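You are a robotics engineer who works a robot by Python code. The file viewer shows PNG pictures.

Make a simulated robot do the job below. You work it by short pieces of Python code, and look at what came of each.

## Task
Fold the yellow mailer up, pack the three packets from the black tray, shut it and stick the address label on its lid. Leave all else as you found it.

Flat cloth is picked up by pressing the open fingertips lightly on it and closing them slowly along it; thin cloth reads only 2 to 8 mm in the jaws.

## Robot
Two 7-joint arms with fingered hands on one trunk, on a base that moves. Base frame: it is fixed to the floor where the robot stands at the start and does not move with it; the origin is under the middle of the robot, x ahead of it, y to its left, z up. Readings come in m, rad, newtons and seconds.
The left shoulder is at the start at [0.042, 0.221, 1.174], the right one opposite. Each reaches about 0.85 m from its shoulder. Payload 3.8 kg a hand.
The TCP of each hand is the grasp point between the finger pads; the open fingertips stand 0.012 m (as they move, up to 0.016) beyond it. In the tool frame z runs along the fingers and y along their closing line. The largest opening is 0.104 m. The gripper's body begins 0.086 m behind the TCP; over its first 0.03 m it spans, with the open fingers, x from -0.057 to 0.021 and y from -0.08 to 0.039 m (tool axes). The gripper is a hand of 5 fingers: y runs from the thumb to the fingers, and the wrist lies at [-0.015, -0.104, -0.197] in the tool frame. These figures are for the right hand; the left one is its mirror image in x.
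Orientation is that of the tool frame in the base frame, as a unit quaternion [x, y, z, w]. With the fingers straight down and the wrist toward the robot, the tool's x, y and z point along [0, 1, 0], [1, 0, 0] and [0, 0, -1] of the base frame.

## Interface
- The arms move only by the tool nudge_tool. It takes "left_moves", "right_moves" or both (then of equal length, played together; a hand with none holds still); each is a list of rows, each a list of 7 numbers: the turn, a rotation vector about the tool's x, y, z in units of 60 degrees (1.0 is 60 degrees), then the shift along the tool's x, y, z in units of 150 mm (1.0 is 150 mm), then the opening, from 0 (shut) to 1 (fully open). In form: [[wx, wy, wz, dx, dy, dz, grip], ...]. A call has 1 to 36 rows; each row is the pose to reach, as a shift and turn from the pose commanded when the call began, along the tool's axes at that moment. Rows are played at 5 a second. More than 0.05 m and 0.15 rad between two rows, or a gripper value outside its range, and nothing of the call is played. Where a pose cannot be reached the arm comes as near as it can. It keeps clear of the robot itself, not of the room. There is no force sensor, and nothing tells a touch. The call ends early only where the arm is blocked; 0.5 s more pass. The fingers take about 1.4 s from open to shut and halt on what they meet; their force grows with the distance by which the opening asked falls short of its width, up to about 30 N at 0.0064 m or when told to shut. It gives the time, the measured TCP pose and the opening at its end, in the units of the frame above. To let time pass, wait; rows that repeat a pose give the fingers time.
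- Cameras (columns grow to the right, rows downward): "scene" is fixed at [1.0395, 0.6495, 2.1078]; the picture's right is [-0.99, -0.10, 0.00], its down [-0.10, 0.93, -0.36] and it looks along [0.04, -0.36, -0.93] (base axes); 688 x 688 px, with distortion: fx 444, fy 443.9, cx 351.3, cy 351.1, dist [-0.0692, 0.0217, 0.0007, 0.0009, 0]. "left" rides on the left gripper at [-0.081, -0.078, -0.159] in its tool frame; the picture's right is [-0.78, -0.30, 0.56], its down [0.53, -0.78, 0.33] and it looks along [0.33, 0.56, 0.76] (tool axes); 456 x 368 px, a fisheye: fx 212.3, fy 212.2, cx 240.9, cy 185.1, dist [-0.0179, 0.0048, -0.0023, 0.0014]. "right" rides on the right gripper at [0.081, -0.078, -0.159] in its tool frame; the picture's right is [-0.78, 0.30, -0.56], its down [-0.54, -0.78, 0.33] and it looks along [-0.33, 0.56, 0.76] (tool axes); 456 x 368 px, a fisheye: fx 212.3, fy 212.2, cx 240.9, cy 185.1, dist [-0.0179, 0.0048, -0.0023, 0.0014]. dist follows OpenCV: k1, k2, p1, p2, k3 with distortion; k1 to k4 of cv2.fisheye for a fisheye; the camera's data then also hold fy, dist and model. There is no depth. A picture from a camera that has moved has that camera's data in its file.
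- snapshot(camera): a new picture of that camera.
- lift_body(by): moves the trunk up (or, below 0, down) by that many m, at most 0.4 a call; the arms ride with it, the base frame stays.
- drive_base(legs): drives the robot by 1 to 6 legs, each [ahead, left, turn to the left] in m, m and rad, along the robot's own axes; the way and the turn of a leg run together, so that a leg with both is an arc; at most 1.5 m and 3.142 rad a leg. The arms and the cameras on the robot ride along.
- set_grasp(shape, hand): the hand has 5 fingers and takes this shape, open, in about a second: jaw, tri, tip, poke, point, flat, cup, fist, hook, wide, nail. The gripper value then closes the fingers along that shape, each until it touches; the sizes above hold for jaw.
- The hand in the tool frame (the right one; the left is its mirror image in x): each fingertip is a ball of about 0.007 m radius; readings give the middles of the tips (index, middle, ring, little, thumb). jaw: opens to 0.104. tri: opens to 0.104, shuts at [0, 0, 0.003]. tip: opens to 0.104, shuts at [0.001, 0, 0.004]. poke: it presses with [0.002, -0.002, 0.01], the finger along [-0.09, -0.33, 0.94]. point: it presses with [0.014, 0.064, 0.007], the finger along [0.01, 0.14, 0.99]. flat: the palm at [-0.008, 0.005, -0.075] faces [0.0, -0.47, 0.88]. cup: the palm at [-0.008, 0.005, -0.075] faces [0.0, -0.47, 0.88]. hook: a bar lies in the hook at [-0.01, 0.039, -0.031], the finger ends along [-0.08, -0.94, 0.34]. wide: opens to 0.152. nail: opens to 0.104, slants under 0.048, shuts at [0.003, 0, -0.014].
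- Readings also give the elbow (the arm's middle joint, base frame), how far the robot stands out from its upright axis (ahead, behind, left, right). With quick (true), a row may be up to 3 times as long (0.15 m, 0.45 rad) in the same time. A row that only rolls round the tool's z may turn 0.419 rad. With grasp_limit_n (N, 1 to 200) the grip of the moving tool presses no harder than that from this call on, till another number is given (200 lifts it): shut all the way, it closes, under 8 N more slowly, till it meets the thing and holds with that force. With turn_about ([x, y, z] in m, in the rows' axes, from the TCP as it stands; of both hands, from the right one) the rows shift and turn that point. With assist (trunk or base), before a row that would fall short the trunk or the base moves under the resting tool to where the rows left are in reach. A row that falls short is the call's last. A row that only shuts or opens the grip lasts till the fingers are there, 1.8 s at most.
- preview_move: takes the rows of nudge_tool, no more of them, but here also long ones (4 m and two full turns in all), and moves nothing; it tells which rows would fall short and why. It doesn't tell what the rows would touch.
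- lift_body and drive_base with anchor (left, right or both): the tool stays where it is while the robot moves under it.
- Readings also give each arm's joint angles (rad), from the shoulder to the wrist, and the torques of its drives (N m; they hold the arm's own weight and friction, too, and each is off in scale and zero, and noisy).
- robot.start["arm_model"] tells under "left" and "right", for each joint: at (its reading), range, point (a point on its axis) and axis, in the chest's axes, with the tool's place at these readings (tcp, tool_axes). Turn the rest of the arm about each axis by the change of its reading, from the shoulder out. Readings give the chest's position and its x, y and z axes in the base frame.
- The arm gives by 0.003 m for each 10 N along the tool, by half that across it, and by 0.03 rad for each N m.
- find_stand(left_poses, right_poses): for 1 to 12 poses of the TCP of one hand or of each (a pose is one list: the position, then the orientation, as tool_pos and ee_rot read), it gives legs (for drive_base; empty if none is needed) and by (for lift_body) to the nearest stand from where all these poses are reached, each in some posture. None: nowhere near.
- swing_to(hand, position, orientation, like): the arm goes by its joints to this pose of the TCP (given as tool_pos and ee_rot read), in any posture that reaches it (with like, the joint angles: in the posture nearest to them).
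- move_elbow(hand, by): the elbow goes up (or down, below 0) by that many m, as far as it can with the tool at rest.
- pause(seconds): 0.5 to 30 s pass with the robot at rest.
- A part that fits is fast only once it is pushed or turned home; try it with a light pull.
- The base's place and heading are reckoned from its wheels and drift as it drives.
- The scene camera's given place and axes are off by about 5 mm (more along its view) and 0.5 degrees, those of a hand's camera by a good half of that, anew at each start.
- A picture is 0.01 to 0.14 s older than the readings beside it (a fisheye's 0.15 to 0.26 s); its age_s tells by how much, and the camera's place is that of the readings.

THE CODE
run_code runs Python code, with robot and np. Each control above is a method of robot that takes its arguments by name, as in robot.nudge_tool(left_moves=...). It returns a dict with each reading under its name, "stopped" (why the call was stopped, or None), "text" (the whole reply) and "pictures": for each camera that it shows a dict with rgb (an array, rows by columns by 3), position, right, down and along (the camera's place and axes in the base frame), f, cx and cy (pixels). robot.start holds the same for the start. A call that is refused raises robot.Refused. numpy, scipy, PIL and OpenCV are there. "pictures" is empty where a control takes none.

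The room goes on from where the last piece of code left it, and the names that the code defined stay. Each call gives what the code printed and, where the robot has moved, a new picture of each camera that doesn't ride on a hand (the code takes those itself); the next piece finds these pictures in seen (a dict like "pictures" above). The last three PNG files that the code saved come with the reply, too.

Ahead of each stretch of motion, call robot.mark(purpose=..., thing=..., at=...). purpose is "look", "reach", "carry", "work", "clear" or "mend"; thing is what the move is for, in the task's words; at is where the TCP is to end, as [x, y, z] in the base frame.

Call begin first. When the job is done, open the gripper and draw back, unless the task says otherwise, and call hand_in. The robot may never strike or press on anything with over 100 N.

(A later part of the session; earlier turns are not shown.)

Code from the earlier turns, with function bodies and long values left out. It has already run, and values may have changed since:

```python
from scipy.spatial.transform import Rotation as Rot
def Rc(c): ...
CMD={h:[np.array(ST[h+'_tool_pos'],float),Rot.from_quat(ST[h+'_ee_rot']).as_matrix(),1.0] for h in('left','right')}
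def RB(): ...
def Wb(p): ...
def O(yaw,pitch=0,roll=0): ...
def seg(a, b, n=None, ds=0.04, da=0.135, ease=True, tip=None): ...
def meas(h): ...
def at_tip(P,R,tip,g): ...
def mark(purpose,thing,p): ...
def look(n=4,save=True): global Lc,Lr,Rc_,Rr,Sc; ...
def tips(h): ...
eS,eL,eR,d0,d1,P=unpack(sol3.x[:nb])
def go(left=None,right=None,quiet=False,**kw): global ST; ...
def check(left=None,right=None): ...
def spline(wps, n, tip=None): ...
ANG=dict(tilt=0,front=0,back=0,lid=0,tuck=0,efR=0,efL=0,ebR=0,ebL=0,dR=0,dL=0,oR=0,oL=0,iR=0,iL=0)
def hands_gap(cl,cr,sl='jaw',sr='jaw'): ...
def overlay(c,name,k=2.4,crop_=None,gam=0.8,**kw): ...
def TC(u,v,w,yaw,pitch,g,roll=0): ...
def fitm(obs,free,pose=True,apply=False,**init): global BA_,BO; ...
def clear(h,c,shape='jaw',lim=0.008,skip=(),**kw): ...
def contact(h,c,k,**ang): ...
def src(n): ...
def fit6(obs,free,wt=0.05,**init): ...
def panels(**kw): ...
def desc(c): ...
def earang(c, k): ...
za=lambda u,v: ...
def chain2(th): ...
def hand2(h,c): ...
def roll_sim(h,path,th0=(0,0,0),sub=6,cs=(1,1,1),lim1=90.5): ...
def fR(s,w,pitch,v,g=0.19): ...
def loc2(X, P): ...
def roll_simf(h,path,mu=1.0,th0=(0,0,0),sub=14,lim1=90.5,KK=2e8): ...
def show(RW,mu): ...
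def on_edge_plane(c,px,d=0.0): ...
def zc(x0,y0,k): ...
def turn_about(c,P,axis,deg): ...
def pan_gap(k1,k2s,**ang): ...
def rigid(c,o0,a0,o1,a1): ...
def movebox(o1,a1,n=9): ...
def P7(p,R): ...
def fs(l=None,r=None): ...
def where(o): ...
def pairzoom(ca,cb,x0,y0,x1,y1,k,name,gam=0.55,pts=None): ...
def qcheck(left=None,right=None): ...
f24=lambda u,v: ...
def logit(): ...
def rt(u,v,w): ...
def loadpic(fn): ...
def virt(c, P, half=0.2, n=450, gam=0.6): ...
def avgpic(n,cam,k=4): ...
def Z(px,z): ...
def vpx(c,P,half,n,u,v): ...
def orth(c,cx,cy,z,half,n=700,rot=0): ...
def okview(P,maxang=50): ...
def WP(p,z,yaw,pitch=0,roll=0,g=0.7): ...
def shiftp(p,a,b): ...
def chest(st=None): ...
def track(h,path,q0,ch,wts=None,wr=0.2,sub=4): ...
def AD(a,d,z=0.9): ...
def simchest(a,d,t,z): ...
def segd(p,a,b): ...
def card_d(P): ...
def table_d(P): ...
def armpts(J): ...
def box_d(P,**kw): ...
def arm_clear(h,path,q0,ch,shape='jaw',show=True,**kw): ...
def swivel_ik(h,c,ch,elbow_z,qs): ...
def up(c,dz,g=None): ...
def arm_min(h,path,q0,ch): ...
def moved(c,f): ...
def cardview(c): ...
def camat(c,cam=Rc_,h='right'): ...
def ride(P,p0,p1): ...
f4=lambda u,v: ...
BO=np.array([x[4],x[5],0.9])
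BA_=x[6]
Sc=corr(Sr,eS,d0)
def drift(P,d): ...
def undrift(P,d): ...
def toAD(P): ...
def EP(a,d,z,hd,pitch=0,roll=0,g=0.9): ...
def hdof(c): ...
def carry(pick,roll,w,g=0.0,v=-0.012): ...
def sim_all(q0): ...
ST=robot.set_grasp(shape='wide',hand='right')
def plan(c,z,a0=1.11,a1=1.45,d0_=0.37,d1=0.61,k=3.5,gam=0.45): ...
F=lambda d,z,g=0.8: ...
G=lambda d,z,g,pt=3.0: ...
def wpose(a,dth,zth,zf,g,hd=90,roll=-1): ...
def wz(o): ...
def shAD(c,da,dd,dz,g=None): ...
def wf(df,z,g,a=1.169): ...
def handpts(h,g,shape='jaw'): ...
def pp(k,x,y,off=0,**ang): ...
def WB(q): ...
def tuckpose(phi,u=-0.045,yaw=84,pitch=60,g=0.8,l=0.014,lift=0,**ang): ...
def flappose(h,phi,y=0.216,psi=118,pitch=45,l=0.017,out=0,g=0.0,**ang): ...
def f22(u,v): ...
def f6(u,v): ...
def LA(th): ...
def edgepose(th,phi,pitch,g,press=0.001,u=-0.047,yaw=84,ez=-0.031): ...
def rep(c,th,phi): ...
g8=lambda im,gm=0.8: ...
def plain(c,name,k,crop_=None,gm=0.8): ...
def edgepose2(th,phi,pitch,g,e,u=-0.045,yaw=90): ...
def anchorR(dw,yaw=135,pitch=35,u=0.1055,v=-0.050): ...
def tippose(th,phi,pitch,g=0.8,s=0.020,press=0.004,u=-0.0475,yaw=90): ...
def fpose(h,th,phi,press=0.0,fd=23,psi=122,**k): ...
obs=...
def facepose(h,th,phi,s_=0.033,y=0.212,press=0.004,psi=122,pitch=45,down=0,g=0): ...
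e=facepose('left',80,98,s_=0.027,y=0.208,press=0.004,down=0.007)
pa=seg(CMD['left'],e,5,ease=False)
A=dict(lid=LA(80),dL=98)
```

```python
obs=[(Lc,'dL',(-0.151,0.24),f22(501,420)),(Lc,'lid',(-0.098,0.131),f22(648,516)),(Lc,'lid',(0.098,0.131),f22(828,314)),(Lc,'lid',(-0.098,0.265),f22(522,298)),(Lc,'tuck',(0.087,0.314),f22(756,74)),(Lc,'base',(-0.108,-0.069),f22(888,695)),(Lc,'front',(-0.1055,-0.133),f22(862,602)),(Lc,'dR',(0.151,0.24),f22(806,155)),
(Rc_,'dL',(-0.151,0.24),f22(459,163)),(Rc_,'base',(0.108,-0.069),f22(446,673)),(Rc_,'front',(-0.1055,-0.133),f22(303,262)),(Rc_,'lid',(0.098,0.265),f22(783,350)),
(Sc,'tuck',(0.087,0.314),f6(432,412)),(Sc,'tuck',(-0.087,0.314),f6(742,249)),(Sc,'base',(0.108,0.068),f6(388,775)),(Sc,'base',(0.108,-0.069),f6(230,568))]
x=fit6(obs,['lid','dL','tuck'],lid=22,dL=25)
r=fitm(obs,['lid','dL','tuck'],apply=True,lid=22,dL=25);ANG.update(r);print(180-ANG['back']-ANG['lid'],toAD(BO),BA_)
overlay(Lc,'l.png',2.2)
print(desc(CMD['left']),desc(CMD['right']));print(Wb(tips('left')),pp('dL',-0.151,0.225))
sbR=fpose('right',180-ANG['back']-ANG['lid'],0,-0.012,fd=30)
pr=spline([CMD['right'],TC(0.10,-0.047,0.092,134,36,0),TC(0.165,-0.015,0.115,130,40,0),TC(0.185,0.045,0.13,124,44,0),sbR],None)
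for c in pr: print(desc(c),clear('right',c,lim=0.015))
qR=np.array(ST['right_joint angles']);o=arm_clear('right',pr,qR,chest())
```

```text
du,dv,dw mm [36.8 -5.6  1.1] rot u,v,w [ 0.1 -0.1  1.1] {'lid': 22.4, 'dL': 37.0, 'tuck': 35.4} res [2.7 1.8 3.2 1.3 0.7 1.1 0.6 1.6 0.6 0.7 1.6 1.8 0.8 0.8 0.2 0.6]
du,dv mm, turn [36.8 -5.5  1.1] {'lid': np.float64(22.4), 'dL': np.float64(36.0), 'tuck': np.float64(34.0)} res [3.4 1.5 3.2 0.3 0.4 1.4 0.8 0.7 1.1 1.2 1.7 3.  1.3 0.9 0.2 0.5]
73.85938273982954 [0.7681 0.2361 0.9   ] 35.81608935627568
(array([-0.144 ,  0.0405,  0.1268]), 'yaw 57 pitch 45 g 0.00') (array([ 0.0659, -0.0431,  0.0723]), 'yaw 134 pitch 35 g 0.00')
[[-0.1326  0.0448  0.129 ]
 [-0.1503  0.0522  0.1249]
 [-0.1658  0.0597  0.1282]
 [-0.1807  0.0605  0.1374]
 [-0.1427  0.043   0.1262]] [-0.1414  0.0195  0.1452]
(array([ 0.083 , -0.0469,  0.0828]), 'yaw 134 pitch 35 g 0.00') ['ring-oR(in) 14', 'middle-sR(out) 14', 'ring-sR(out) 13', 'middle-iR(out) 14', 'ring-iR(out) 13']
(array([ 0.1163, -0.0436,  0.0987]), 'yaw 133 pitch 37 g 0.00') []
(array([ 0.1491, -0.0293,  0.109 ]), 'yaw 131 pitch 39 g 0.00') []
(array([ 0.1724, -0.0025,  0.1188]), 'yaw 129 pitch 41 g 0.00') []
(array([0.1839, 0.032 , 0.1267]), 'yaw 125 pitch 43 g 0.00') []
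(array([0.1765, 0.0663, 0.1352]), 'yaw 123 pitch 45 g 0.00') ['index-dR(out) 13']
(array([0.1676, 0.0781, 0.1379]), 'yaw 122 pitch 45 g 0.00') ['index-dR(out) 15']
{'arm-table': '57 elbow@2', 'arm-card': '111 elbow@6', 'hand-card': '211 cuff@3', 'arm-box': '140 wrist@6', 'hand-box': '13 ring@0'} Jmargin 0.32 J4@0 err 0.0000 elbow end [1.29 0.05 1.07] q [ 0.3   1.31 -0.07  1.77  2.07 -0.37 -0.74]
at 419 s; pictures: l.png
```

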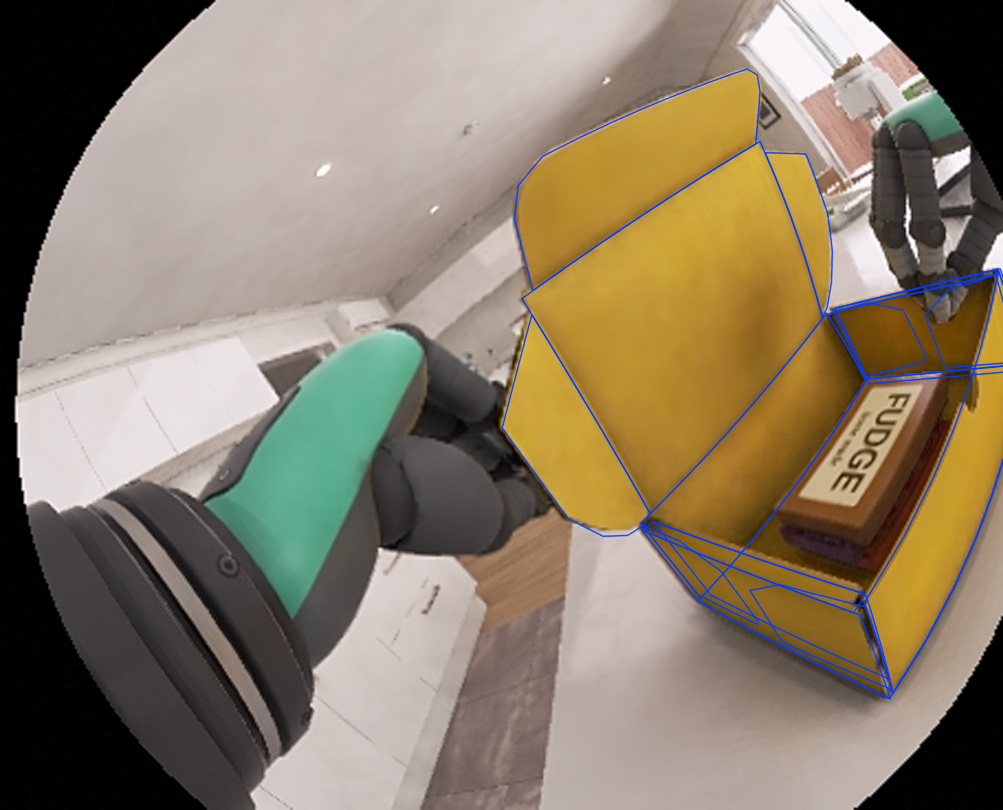

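```python
pr=spline([CMD['right'],TC(0.095,-0.046,0.095,134,36,0),TC(0.162,-0.018,0.115,130,40,0),TC(0.183,0.04,0.129,124,44,0),sbR],7)
mark('reach','mailer right dust flap',sbR[0])
go(right=pr)
look(3,False)
overlay(Rc_,'r.png',2.2)
overlay(Lc,'l.png',2.2)
overlay(Sc,'a.png',6,(380,200,560,340))
print(Wb(tips('right')));print(np.round(ST['right_fingertips'],4))
```

```text
t 421.1
left box [-0.1436  0.0409  0.126 ] err [ 0.0004  0.0004 -0.0008] rot [ 0.0003 -0.0005 -0.0004] w 0.0 q [1.143, 0.654, -1.056, 1.925, 0.351, -0.588, 0.803] tq [12.79, 0.42, 7.31, 3.31, -0.31, 1.07, 0.03]
right box [0.1702 0.0768 0.1395] err [ 0.0027 -0.0012  0.0016] rot [-0.0021 -0.0016 -0.0041] w 0.0 q [0.291, 1.306, -0.052, 1.777, 2.046, -0.374, -0.714] tq [9.44, 10.37, 8.61, 1.98, 0.29, 0.99, -0.04]
[[0.1614 0.0799 0.1399]
 [0.1769 0.0865 0.1374]
 [0.1923 0.0931 0.1425]
 [0.2086 0.0955 0.1527]
 [0.1713 0.0765 0.1373]]
[[ 0.0059  0.0054  0.0048]
 [-0.0107  0.0019  0.0048]
 [-0.0273  0.0037 -0.0006]
 [-0.0424  0.0062 -0.0124]
 [-0.0007 -0.0021  0.001 ]]
at 421 s; pictures: scene, r.png, l.png, a.png
```

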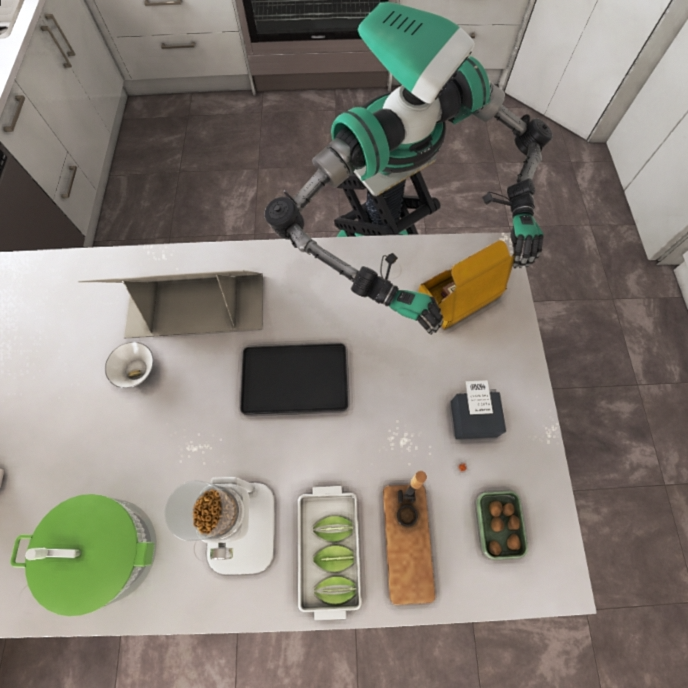

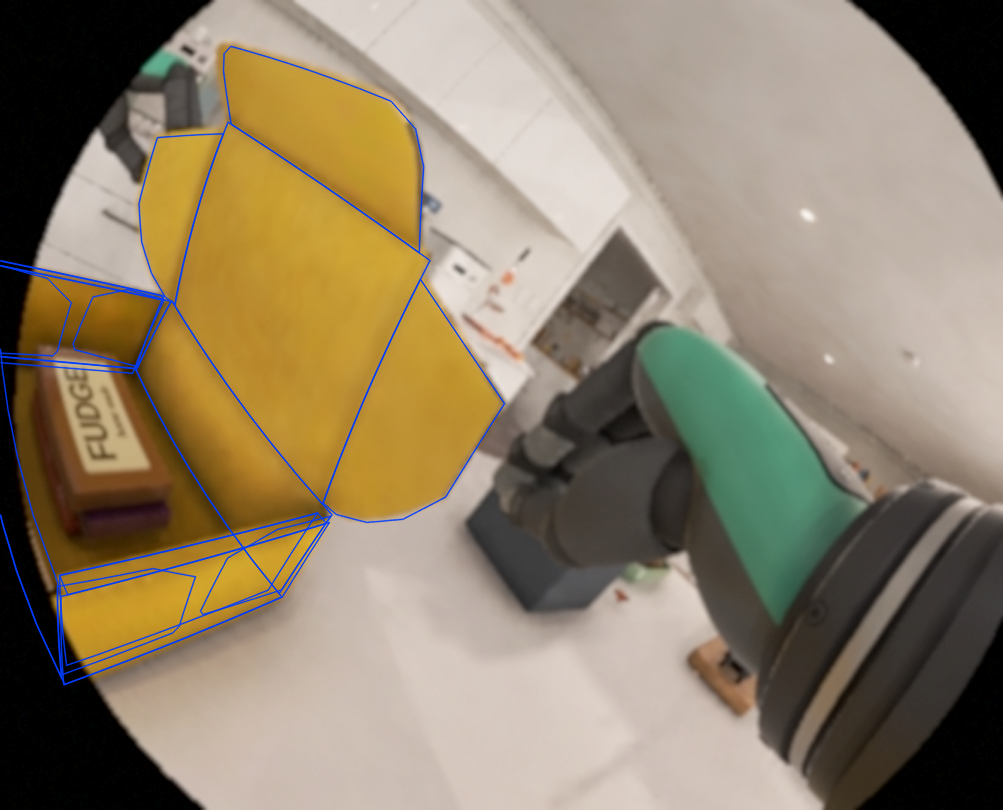

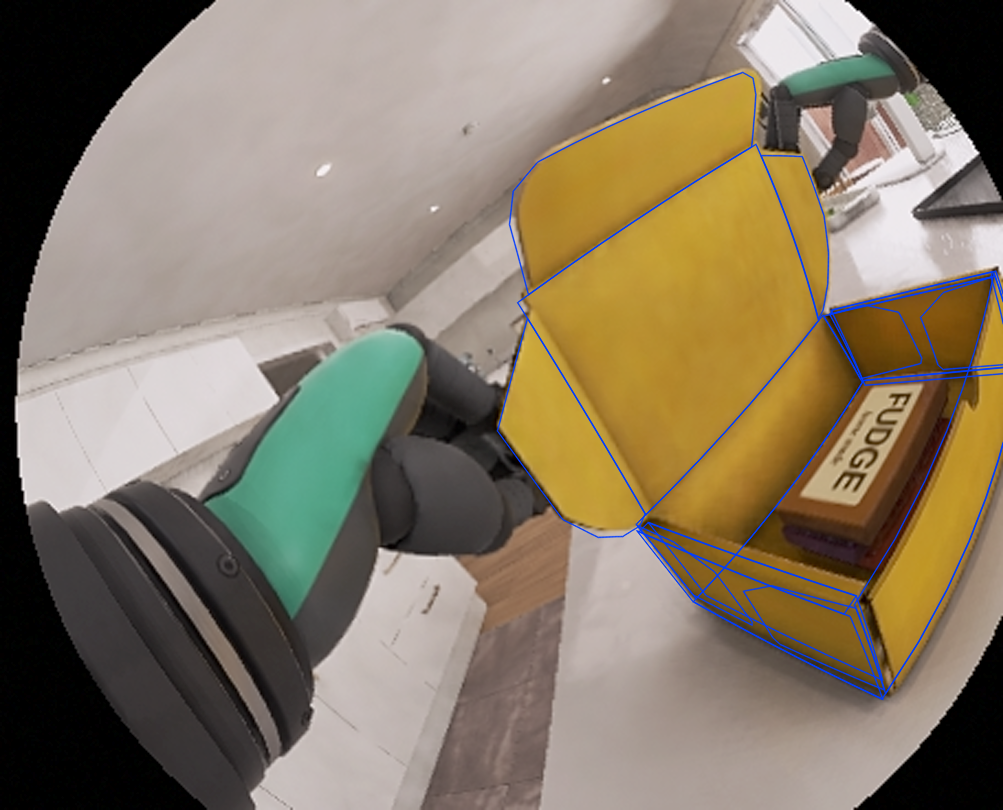

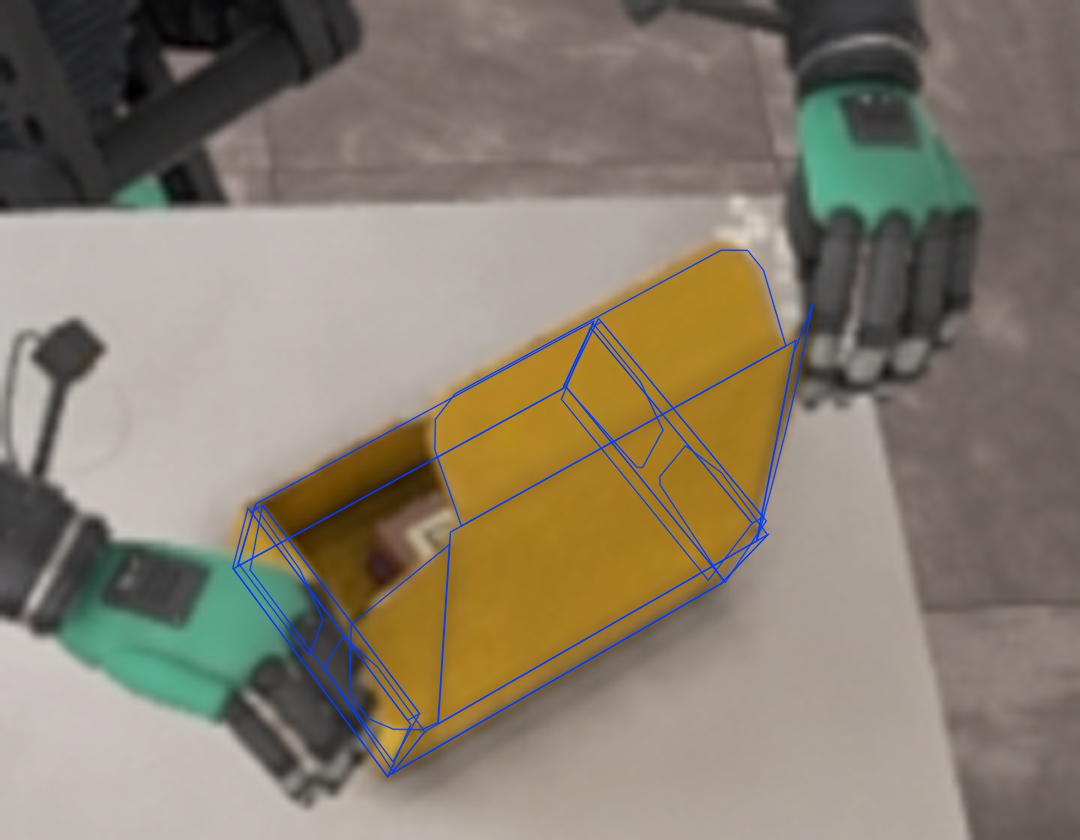

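```python
eL=facepose('left',77,98,s_=0.027,y=0.208,press=0.004,down=0.002)
pl_=[CMD['left']]+seg(CMD['left'],eL,4,ease=False)+[eL,eL]
specR=[(74,0,-0.001),(74,1,0.002),(74,3,0.004),(74,8,0.006),(74,16,0.008),(74,28,0.009),(75,42,0.008)]
pr=[fpose('right',th,ph,p,fd=6) for th,ph,p in specR]
for a,b in zip(pl_,pr): print(desc(a),desc(b))
mark('work','mailer dust flaps',facepose('right',77,98)[0])
go(left=pl_,right=pr)
look(3,False)
A=dict(lid=LA(76),dL=98,dR=42)
overlay(Rc_,'r.png',2.2,**A)
overlay(Lc,'l.png',2.2,**A)
overlay(Sc,'a.png',6,(380,200,560,340),**A)
print(Wb(tips('left')));print(Wb(tips('right')))
```

```text
(array([-0.144 ,  0.0405,  0.1268]), 'yaw 57 pitch 45 g 0.00') (array([0.1582, 0.0723, 0.1379]), 'yaw 122 pitch 45 g 0.00')
(array([-0.135 ,  0.0375,  0.1275]), 'yaw 57 pitch 45 g 0.00') (array([0.1552, 0.0711, 0.1377]), 'yaw 122 pitch 45 g 0.00')
(array([-0.126 ,  0.0346,  0.1282]), 'yaw 57 pitch 45 g 0.00') (array([0.1532, 0.0692, 0.1371]), 'yaw 122 pitch 45 g 0.00')
(array([-0.117 ,  0.0316,  0.1289]), 'yaw 58 pitch 45 g 0.00') (array([0.1508, 0.0645, 0.1359]), 'yaw 122 pitch 45 g 0.00')
(array([-0.108 ,  0.0286,  0.1296]), 'yaw 58 pitch 45 g 0.00') (array([0.1474, 0.0573, 0.1339]), 'yaw 122 pitch 45 g 0.00')
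(array([-0.108 ,  0.0286,  0.1296]), 'yaw 58 pitch 45 g 0.00') (array([0.1424, 0.0473, 0.131 ]), 'yaw 122 pitch 45 g 0.00')
(array([-0.108 ,  0.0286,  0.1296]), 'yaw 58 pitch 45 g 0.00') (array([0.1361, 0.0383, 0.129 ]), 'yaw 122 pitch 45 g 0.00')
t 423.0
left box [-0.1092  0.0297  0.1286] err [-0.0013  0.0011 -0.001 ] rot [-0.0015 -0.0044 -0.0035] w 0.0 q [1.121, 0.55, -1.045, 1.944, 0.255, -0.702, 0.838] tq [12.66, -2.16, 6.03, 4.99, -0.17, 1.27, 0.09]
right box [0.1373 0.0399 0.1283] err [ 0.0012  0.0017 -0.0007] rot [-0.0021  0.0002 -0.0035] w 0.0 q [-0.223, 1.401, 0.34, 1.981, 1.993, -0.199, -0.586] tq [8.99, 9.73, 7.89, 2.9, 0.38, 0.8, 0.0]
Traceback (most recent call last):
  File "code316", line 8, in <module>
    look(3,False)
    ~~~~^^^^^^^^^
  File "code11", line 9, in look
    Lc=corr(Lr,eL);Rc_=corr(Rr,eR);Sc=corr(Sr,eS,d0)
  File "code9", line 22, in corr
    c=dict(c);R=Rc(c);p=c['position']+R@e[:3];R=R@Rot.from_rotvec(e[3:6]).as_matrix()
                                      ~^~~~~~
ValueError: setting an array element with a sequence. The requested array has an inhomogeneous shape after 1 dimensions. The detected shape was (3,) + inhomogeneous part.
at 423 s; pictures: scene
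```

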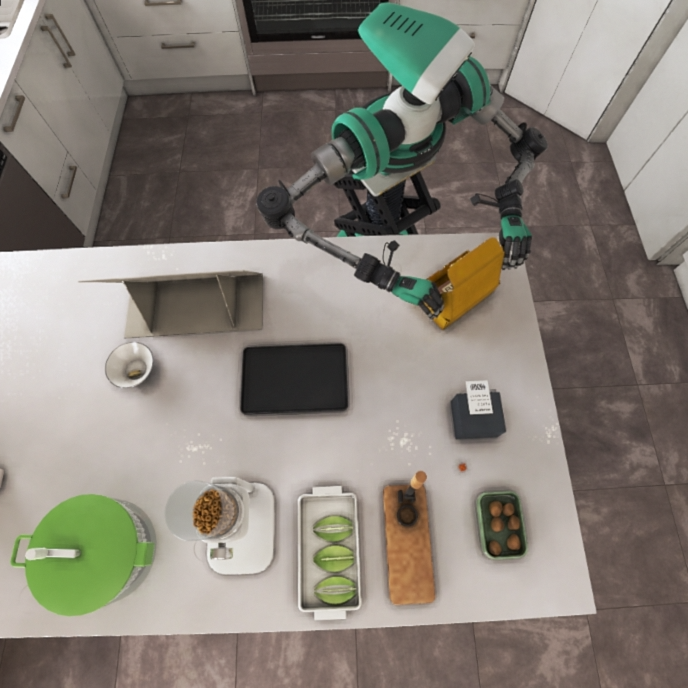

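```python
poseL_end=eL
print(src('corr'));print(eR,eS)
for k,v in list(globals().items()):
    if isinstance(v,np.ndarray) and v.ndim==1 and 6<=len(v)<=40 and v.dtype.kind=='f' and np.abs(v[:6]).max()<0.05: print(k,len(v),np.round(v,4))
print(Lc.keys())
```

```text
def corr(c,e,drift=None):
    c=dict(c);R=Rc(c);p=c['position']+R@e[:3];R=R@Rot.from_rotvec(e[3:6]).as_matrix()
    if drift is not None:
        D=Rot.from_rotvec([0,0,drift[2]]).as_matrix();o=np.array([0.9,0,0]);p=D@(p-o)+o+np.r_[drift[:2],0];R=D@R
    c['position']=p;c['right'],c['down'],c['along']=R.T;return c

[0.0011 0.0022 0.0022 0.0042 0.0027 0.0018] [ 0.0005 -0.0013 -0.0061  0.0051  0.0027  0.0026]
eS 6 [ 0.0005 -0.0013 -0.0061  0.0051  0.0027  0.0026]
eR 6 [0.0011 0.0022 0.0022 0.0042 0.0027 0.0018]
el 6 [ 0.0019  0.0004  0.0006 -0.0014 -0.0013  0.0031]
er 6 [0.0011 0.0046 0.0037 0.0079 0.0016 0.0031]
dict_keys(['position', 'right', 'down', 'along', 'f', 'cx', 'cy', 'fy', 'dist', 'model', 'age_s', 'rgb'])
at 423 s; pictures: none, as the robot has not moved
```

```python
p,R=meas('left');tc=R.T@(Lr['position']-p);Rtc=R.T@Rc(Lr)
p0=pl_[0][0]+RB()@np.array([0.0004,0.0004,-0.0008]);R0=Rot.from_rotvec(RB()@np.array([0.0003,-0.0005,-0.0004])).as_matrix()@pl_[0][1]
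pr0=p0+R0@tc;Rr0=R0@Rtc
eL=np.r_[Rr0.T@(Lc['position']-pr0),Rot.from_matrix(Rr0.T@Rc(Lc)).as_rotvec()];print(tc,eL)
look(3,False)
A=dict(lid=LA(76),dL=98,dR=42)
overlay(Rc_,'r.png',2.2,**A)
overlay(Lc,'l.png',2.2,**A)
overlay(Sc,'a.png',6,(380,200,560,340),**A)
print(Wb(tips('left')));print(Wb(tips('right')))
```

```text
[-0.0828 -0.0774 -0.1596] [ 0.0025  0.0004  0.0004 -0.0009  0.0017  0.0022]
[[-0.099   0.0326  0.13  ]
 [-0.1165  0.0393  0.1272]
 [-0.132   0.0473  0.1309]
 [-0.147   0.0478  0.1401]
 [-0.1075  0.0328  0.1305]]
[[0.1286 0.0433 0.1282]
 [0.1439 0.0496 0.1262]
 [0.1594 0.0562 0.1313]
 [0.1766 0.0583 0.1411]
 [0.1383 0.0396 0.1261]]
at 423 s; pictures: r.png, l.png, a.png
```

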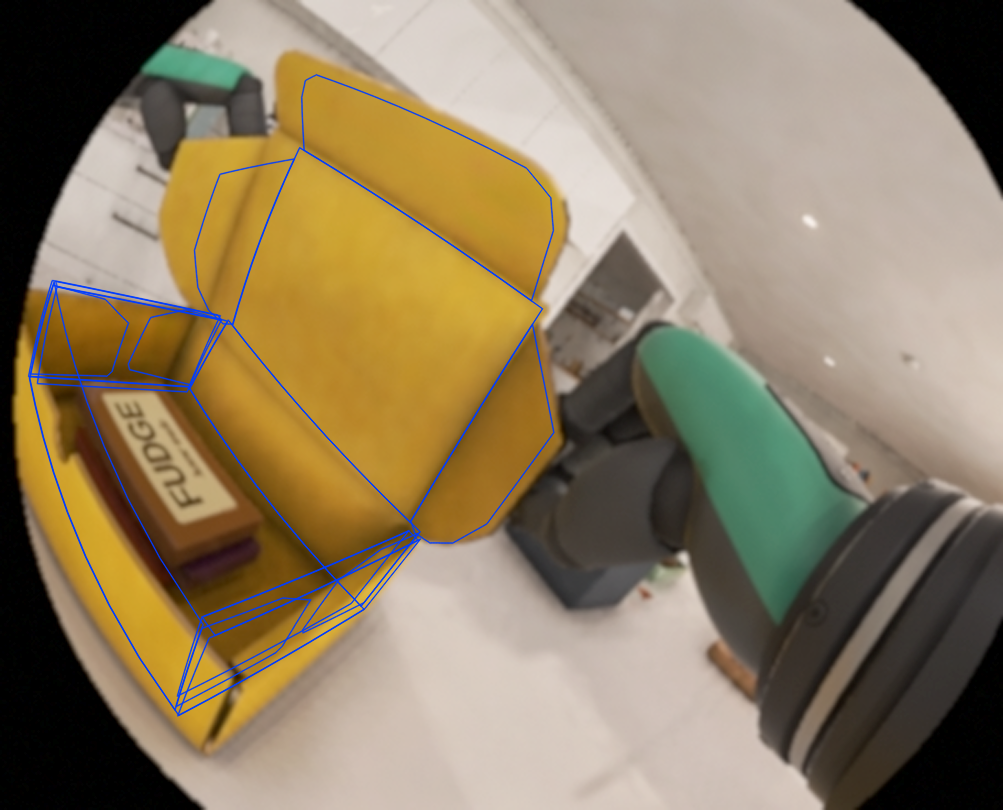

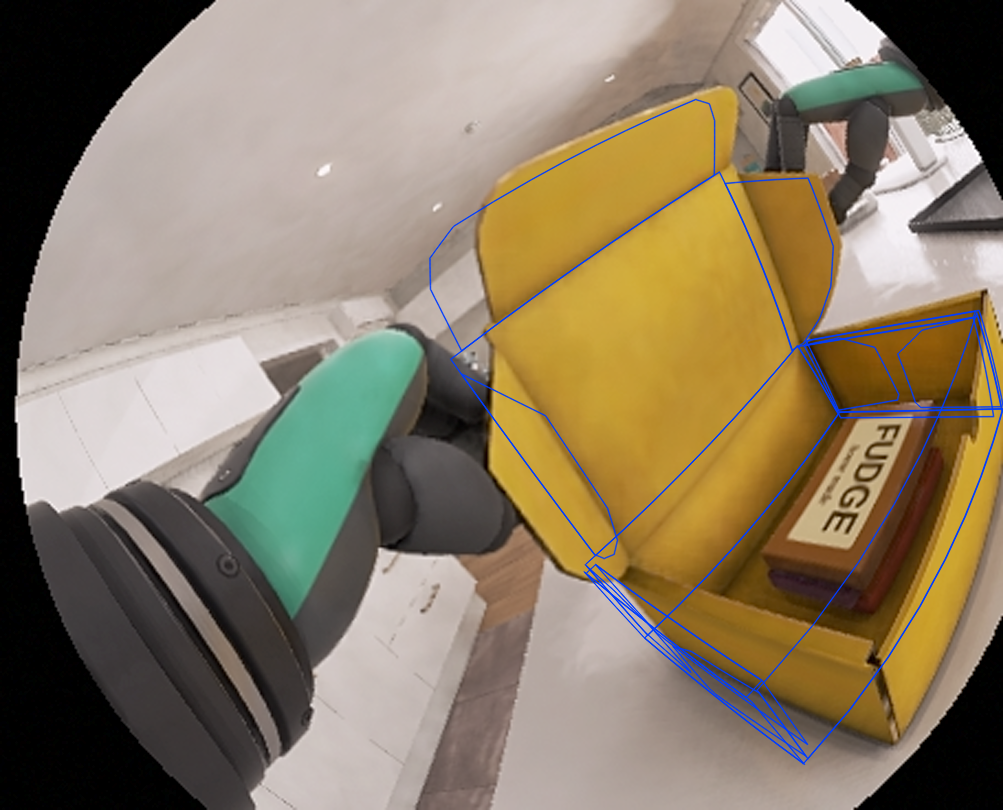

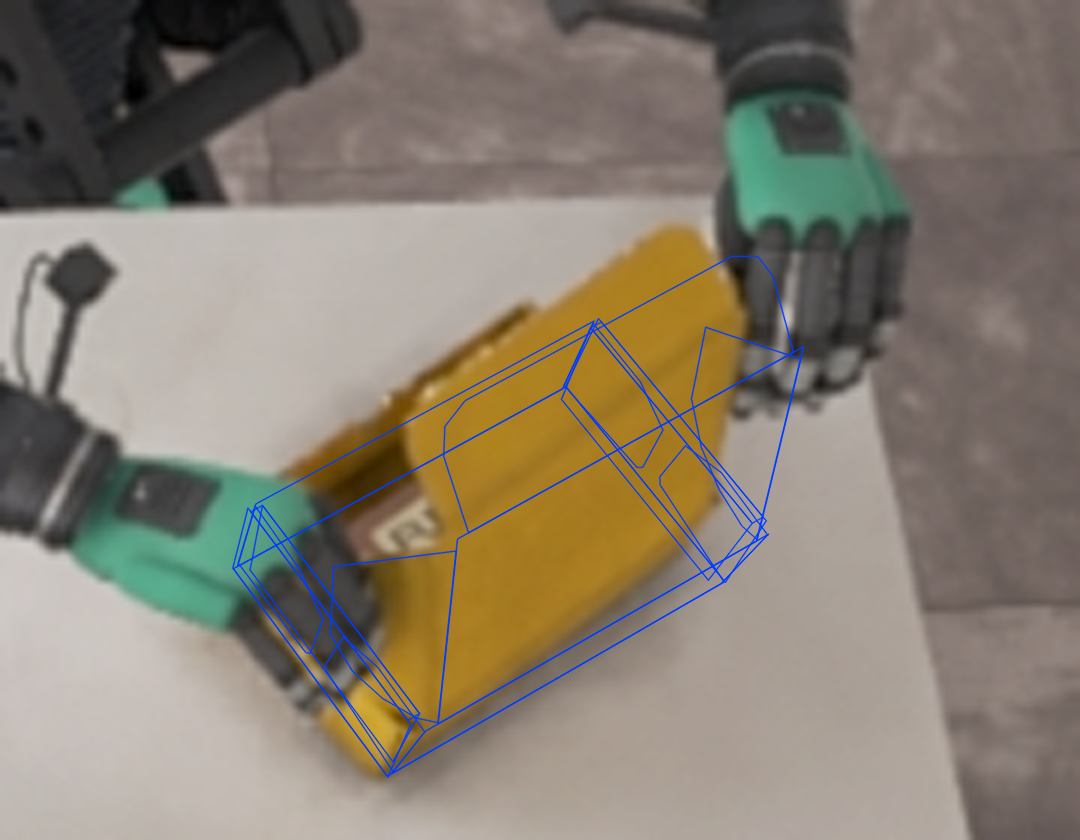

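```python
obs=[(Lc,'dL',(-0.151,0.24),f22(489,466)),(Lc,'lid',(-0.098,0.131),f22(630,566)),(Lc,'lid',(0.098,0.131),f22(795,348)),(Lc,'lid',(-0.098,0.265),f22(485,330)),(Lc,'tuck',(0.087,0.314),f22(735,90)),(Lc,'base',(-0.108,-0.069),f22(893,742)),(Lc,'front',(-0.1055,-0.133),f22(880,665)),(Lc,'dR',(0.151,0.24),f22(821,175)),(Lc,'front',(0.1055,-0.133),f22(988,292)),
(Rc_,'dL',(-0.151,0.24),f22(180,141)),(Rc_,'base',(0.108,-0.069),f22(209,752)),(Rc_,'lid',(0.098,0.265),f22(550,310)),(Rc_,'dR',(0.151,0.24),f22(562,443)),(Rc_,'front',(0.1055,-0.133),f22(238,678)),
(Sc,'tuck',(0.087,0.314),f6(408,418)),(Sc,'tuck',(-0.087,0.314),f6(693,230)),(Sc,'base',(0.108,0.068),f6(382,778)),(Sc,'front',(-0.1055,-0.133),f6(530,304))]
x=fit6(obs,['lid','dL','dR','tuck','front'],dL=70,dR=50)
r=fitm(obs,['lid','dL','dR','tuck','front'],apply=True,dL=70,dR=50);ANG.update(r);print(180-ANG['back']-ANG['lid'],toAD(BO),BA_)
overlay(Lc,'l.png',2.2);overlay(Rc_,'r.png',2.2)
print(desc(CMD['left']),desc(CMD['right']))
for h,k in(('left','dL'),('right','dR')):
    T=panels()[k][0];print(h,np.round((Wb(tips(h))-T[:3,3])@T[:3,:3],4));p,R=meas(h);print(contact(h,[p,R,0],k))
```

```text
du,dv,dw mm [ 12.1 -15.9   2.3] rot u,v,w [-0.   0.1  7.4] {'lid': 21.9, 'dL': 51.3, 'dR': 49.4, 'tuck': 37.6, 'front': 88.3} res [0.4 5.  0.8 5.3 1.  3.2 0.6 1.7 1.6 0.8 2.  1.3 1.2 1.2 0.7 2.3 1.  2.1]
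du,dv mm, turn [ 13.2 -16.2   7.2] {'lid': np.float64(20.6), 'dL': np.float64(50.6), 'dR': np.float64(49.9), 'tuck': np.float64(39.0), 'front': np.float64(89.2)} res [1.3 2.9 1.5 4.7 2.6 3.4 1.1 1.5 0.7 1.1 3.9 2.9 1.9 3.3 1.6 1.1 1.  1.6]
75.69294791735263 [0.7874 0.2284 0.9   ] 43.03630890710491
(array([-0.1145,  0.0596,  0.1296]), 'yaw 51 pitch 45 g 0.00') (array([0.1288, 0.0385, 0.129 ]), 'yaw 115 pitch 45 g 0.00')
left [[-0.0991  0.1986 -0.0075]
 [-0.1035  0.1937 -0.0253]
 [-0.1045  0.1949 -0.0431]
 [-0.1104  0.2032 -0.0574]
 [-0.1034  0.1988 -0.0149]]
(np.float64(0.0008498822750724163), np.str_('index'), array([-0.1086,  0.0599,  0.1282]), array([-0.1036,  0.1974, -0.0083]))
right [[ 0.1237  0.2012 -0.0089]
 [ 0.1312  0.1983 -0.0235]
 [ 0.1373  0.2021 -0.0395]
 [ 0.1466  0.2116 -0.0543]
 [ 0.1337  0.2005 -0.0125]]
(np.float64(-0.0022822633697004353), np.str_('index'), array([0.1293, 0.0228, 0.1641]), array([ 0.1378,  0.2415, -0.0067]))
at 423 s; pictures: l.png, r.png
```

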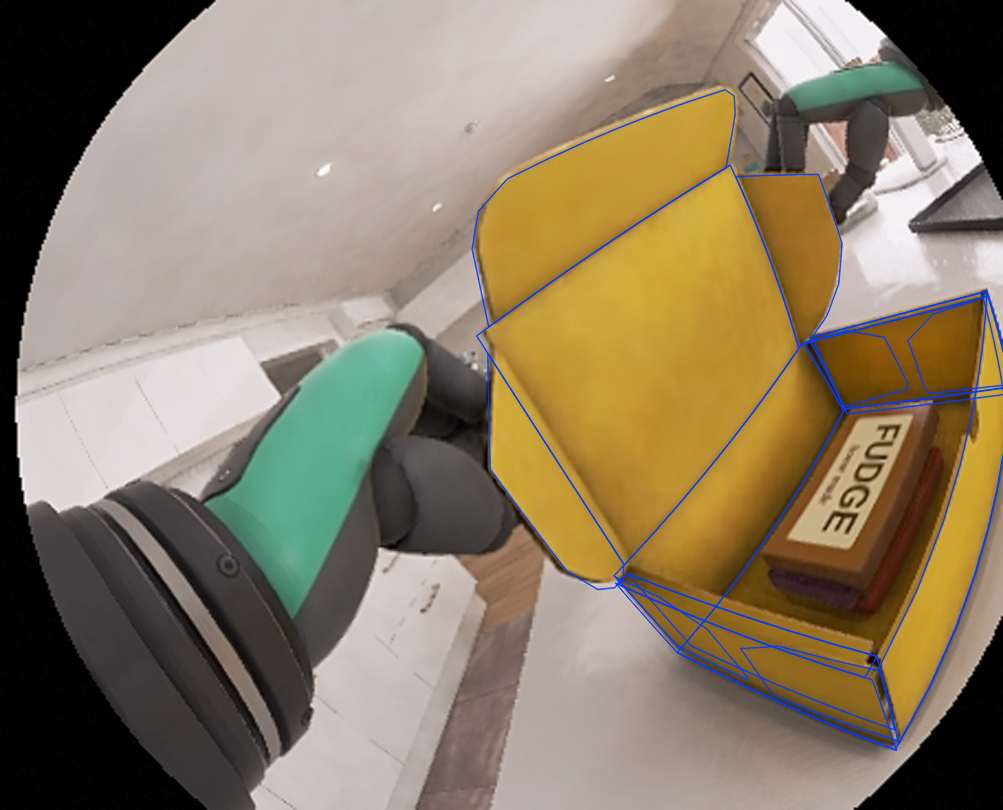

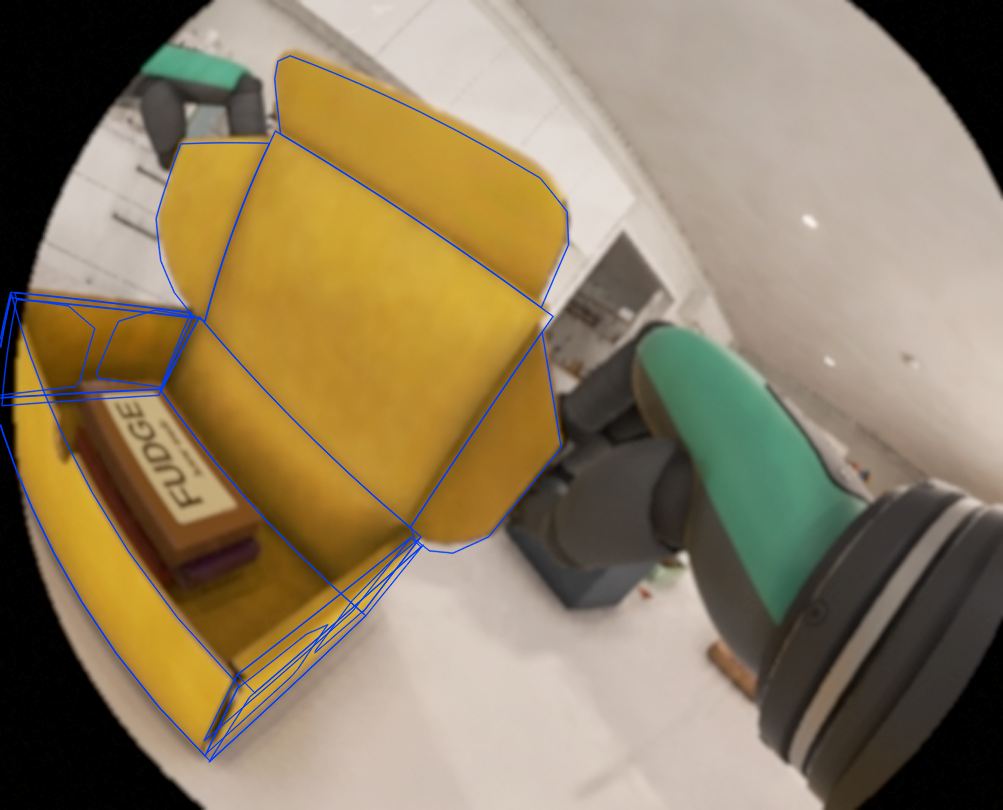

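```python
sL=fpose('left',77,18,-0.007,fd=10,psi=102);sR=fpose('right',77,14,-0.007,fd=10,psi=102)
mL=seg(CMD['left'],sL,2,ease=False)[0];mL[0]=mL[0]+RB()@np.array([-0.004,0.004,0])
pl_=spline([CMD['left'],mL,sL],5);pr=spline([CMD['right'],sR],5)
qL=np.array(ST['left_joint angles']);qR=np.array(ST['right_joint angles'])
fut=[(77,40),(78,60),(78,80),(78,98),(60,98),(40,98)]
fl=[fpose('left',a,b,0.003,fd=5,psi=102) for a,b in fut];fr=[fpose('right',a,b,0.003,fd=5,psi=102) for a,b in fut]
o=arm_clear('left',pl_+fl,qL,chest());o=arm_clear('right',pr+fr,qR,chest())
for a,b in zip(pl_+fl,pr+fr): print(desc(a),desc(b),hands_gap(a,b))
print(check(left=pl_+fl,right=pr+fr))
```

```text
{'arm-table': '95 wrist@10', 'arm-card': '572 wrist@10', 'hand-card': '516 cam@10', 'arm-box': '112 wrist@0', 'hand-box': '-8 middle@8'} Jmargin 0.42 J4@10 err 0.0000 elbow end [ 0.55 -0.25  0.94] q [ 0.92  0.28 -1.21  2.09 -0.45 -1.42  1.13]
{'arm-table': '40 elbow@10', 'arm-card': '118 elbow@8', 'hand-card': '267 cuff@0', 'arm-box': '118 wrist@10', 'hand-box': '-8 middle@8'} Jmargin 0.20 J4@10 err 0.0000 elbow end [ 1.32 -0.04  1.  ] q [-0.36  1.01  0.41  2.31  0.56 -0.39  0.53]
(array([-0.1239,  0.0614,  0.1303]), 'yaw 55 pitch 45 g 0.00') (array([0.1344, 0.0418, 0.13  ]), 'yaw 113 pitch 45 g 0.00') index-index 230
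(array([-0.1393,  0.063 ,  0.1318]), 'yaw 61 pitch 45 g 0.00') (array([0.1444, 0.0476, 0.1318]), 'yaw 110 pitch 45 g 0.00') cam-cam 233
(array([-0.1522,  0.0622,  0.1332]), 'yaw 68 pitch 45 g 0.00') (array([0.1544, 0.0535, 0.1335]), 'yaw 107 pitch 45 g 0.00') cam-cam 223
(array([-0.1636,  0.0598,  0.1346]), 'yaw 75 pitch 45 g 0.00') (array([0.1645, 0.0594, 0.1353]), 'yaw 103 pitch 45 g 0.00') cam-cam 209
(array([-0.1675,  0.0582,  0.1352]), 'yaw 78 pitch 45 g 0.00') (array([0.1685, 0.0617, 0.136 ]), 'yaw 102 pitch 45 g 0.00') cam-cam 203
(array([-0.1481,  0.0394,  0.1312]), 'yaw 78 pitch 45 g 0.00') (array([0.1481, 0.0394, 0.1312]), 'yaw 102 pitch 45 g 0.00') cam-cam 163
(array([-0.1342,  0.0288,  0.1295]), 'yaw 78 pitch 45 g 0.00') (array([0.1342, 0.0288, 0.1295]), 'yaw 102 pitch 45 g 0.00') cam-cam 135
(array([-0.117 ,  0.0217,  0.132 ]), 'yaw 78 pitch 45 g 0.00') (array([0.117 , 0.0217, 0.132 ]), 'yaw 102 pitch 45 g 0.00') cam-cam 101
(array([-0.1058,  0.0187,  0.1313]), 'yaw 78 pitch 45 g 0.00') (array([0.1058, 0.0187, 0.1313]), 'yaw 102 pitch 45 g 0.00') cam-cam 79
(array([-0.1058,  0.0001,  0.1118]), 'yaw 78 pitch 45 g 0.00') (array([0.1058, 0.0001, 0.1118]), 'yaw 102 pitch 45 g 0.00') cam-cam 79
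(array([-0.1058, -0.0124,  0.0846]), 'yaw 78 pitch 45 g 0.00') (array([ 0.1058, -0.0124,  0.0846]), 'yaw 102 pitch 45 g 0.00') cam-cam 79
True
at 423 s; pictures: scene
```

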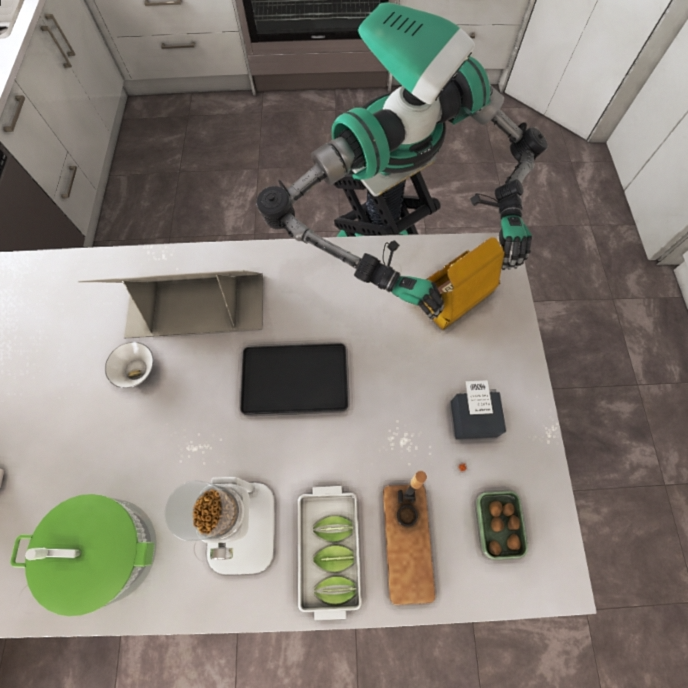

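```python
mark('mend','mailer dust flaps',sR[0])
go(left=pl_,right=pr)
look(3,False)
ANG.update(lid=LA(77),dL=20,dR=16,tuck=35)
overlay(Rc_,'r.png',2.2)
overlay(Lc,'l.png',2.2)
overlay(Sc,'a.png',6,(380,200,560,340))
print(Wb(tips('left')));print(Wb(tips('right')))
```

```text
t 424.9
left box [-0.1674  0.057   0.1346] err [ 0.0001 -0.0012 -0.0006] rot [ 0.0002 -0.0049 -0.0022] w 0.0 q [1.009, 0.435, -1.011, 2.066, -0.19, -1.257, 1.051] tq [12.12, -1.05, 6.23, 3.73, -1.01, 0.44, -0.08]
right box [0.1683 0.0633 0.1363] err [-0.0001  0.0016  0.0003] rot [-0.0027  0.0018 -0.0013] w 0.0 q [0.049, 1.244, 0.173, 1.972, 1.019, -0.337, 0.278] tq [9.23, 9.65, 7.93, 1.85, -0.06, 1.14, -0.03]
[[-0.1588  0.0633  0.136 ]
 [-0.1775  0.0636  0.1332]
 [-0.1949  0.0657  0.1369]
 [-0.2091  0.061   0.1461]
 [-0.1668  0.0606  0.1365]]
[[0.1613 0.0694 0.1362]
 [0.1778 0.0701 0.1342]
 [0.1946 0.0711 0.1393]
 [0.2117 0.0681 0.1488]
 [0.1692 0.0627 0.1341]]
at 425 s; pictures: scene, r.png, l.png, a.png
```

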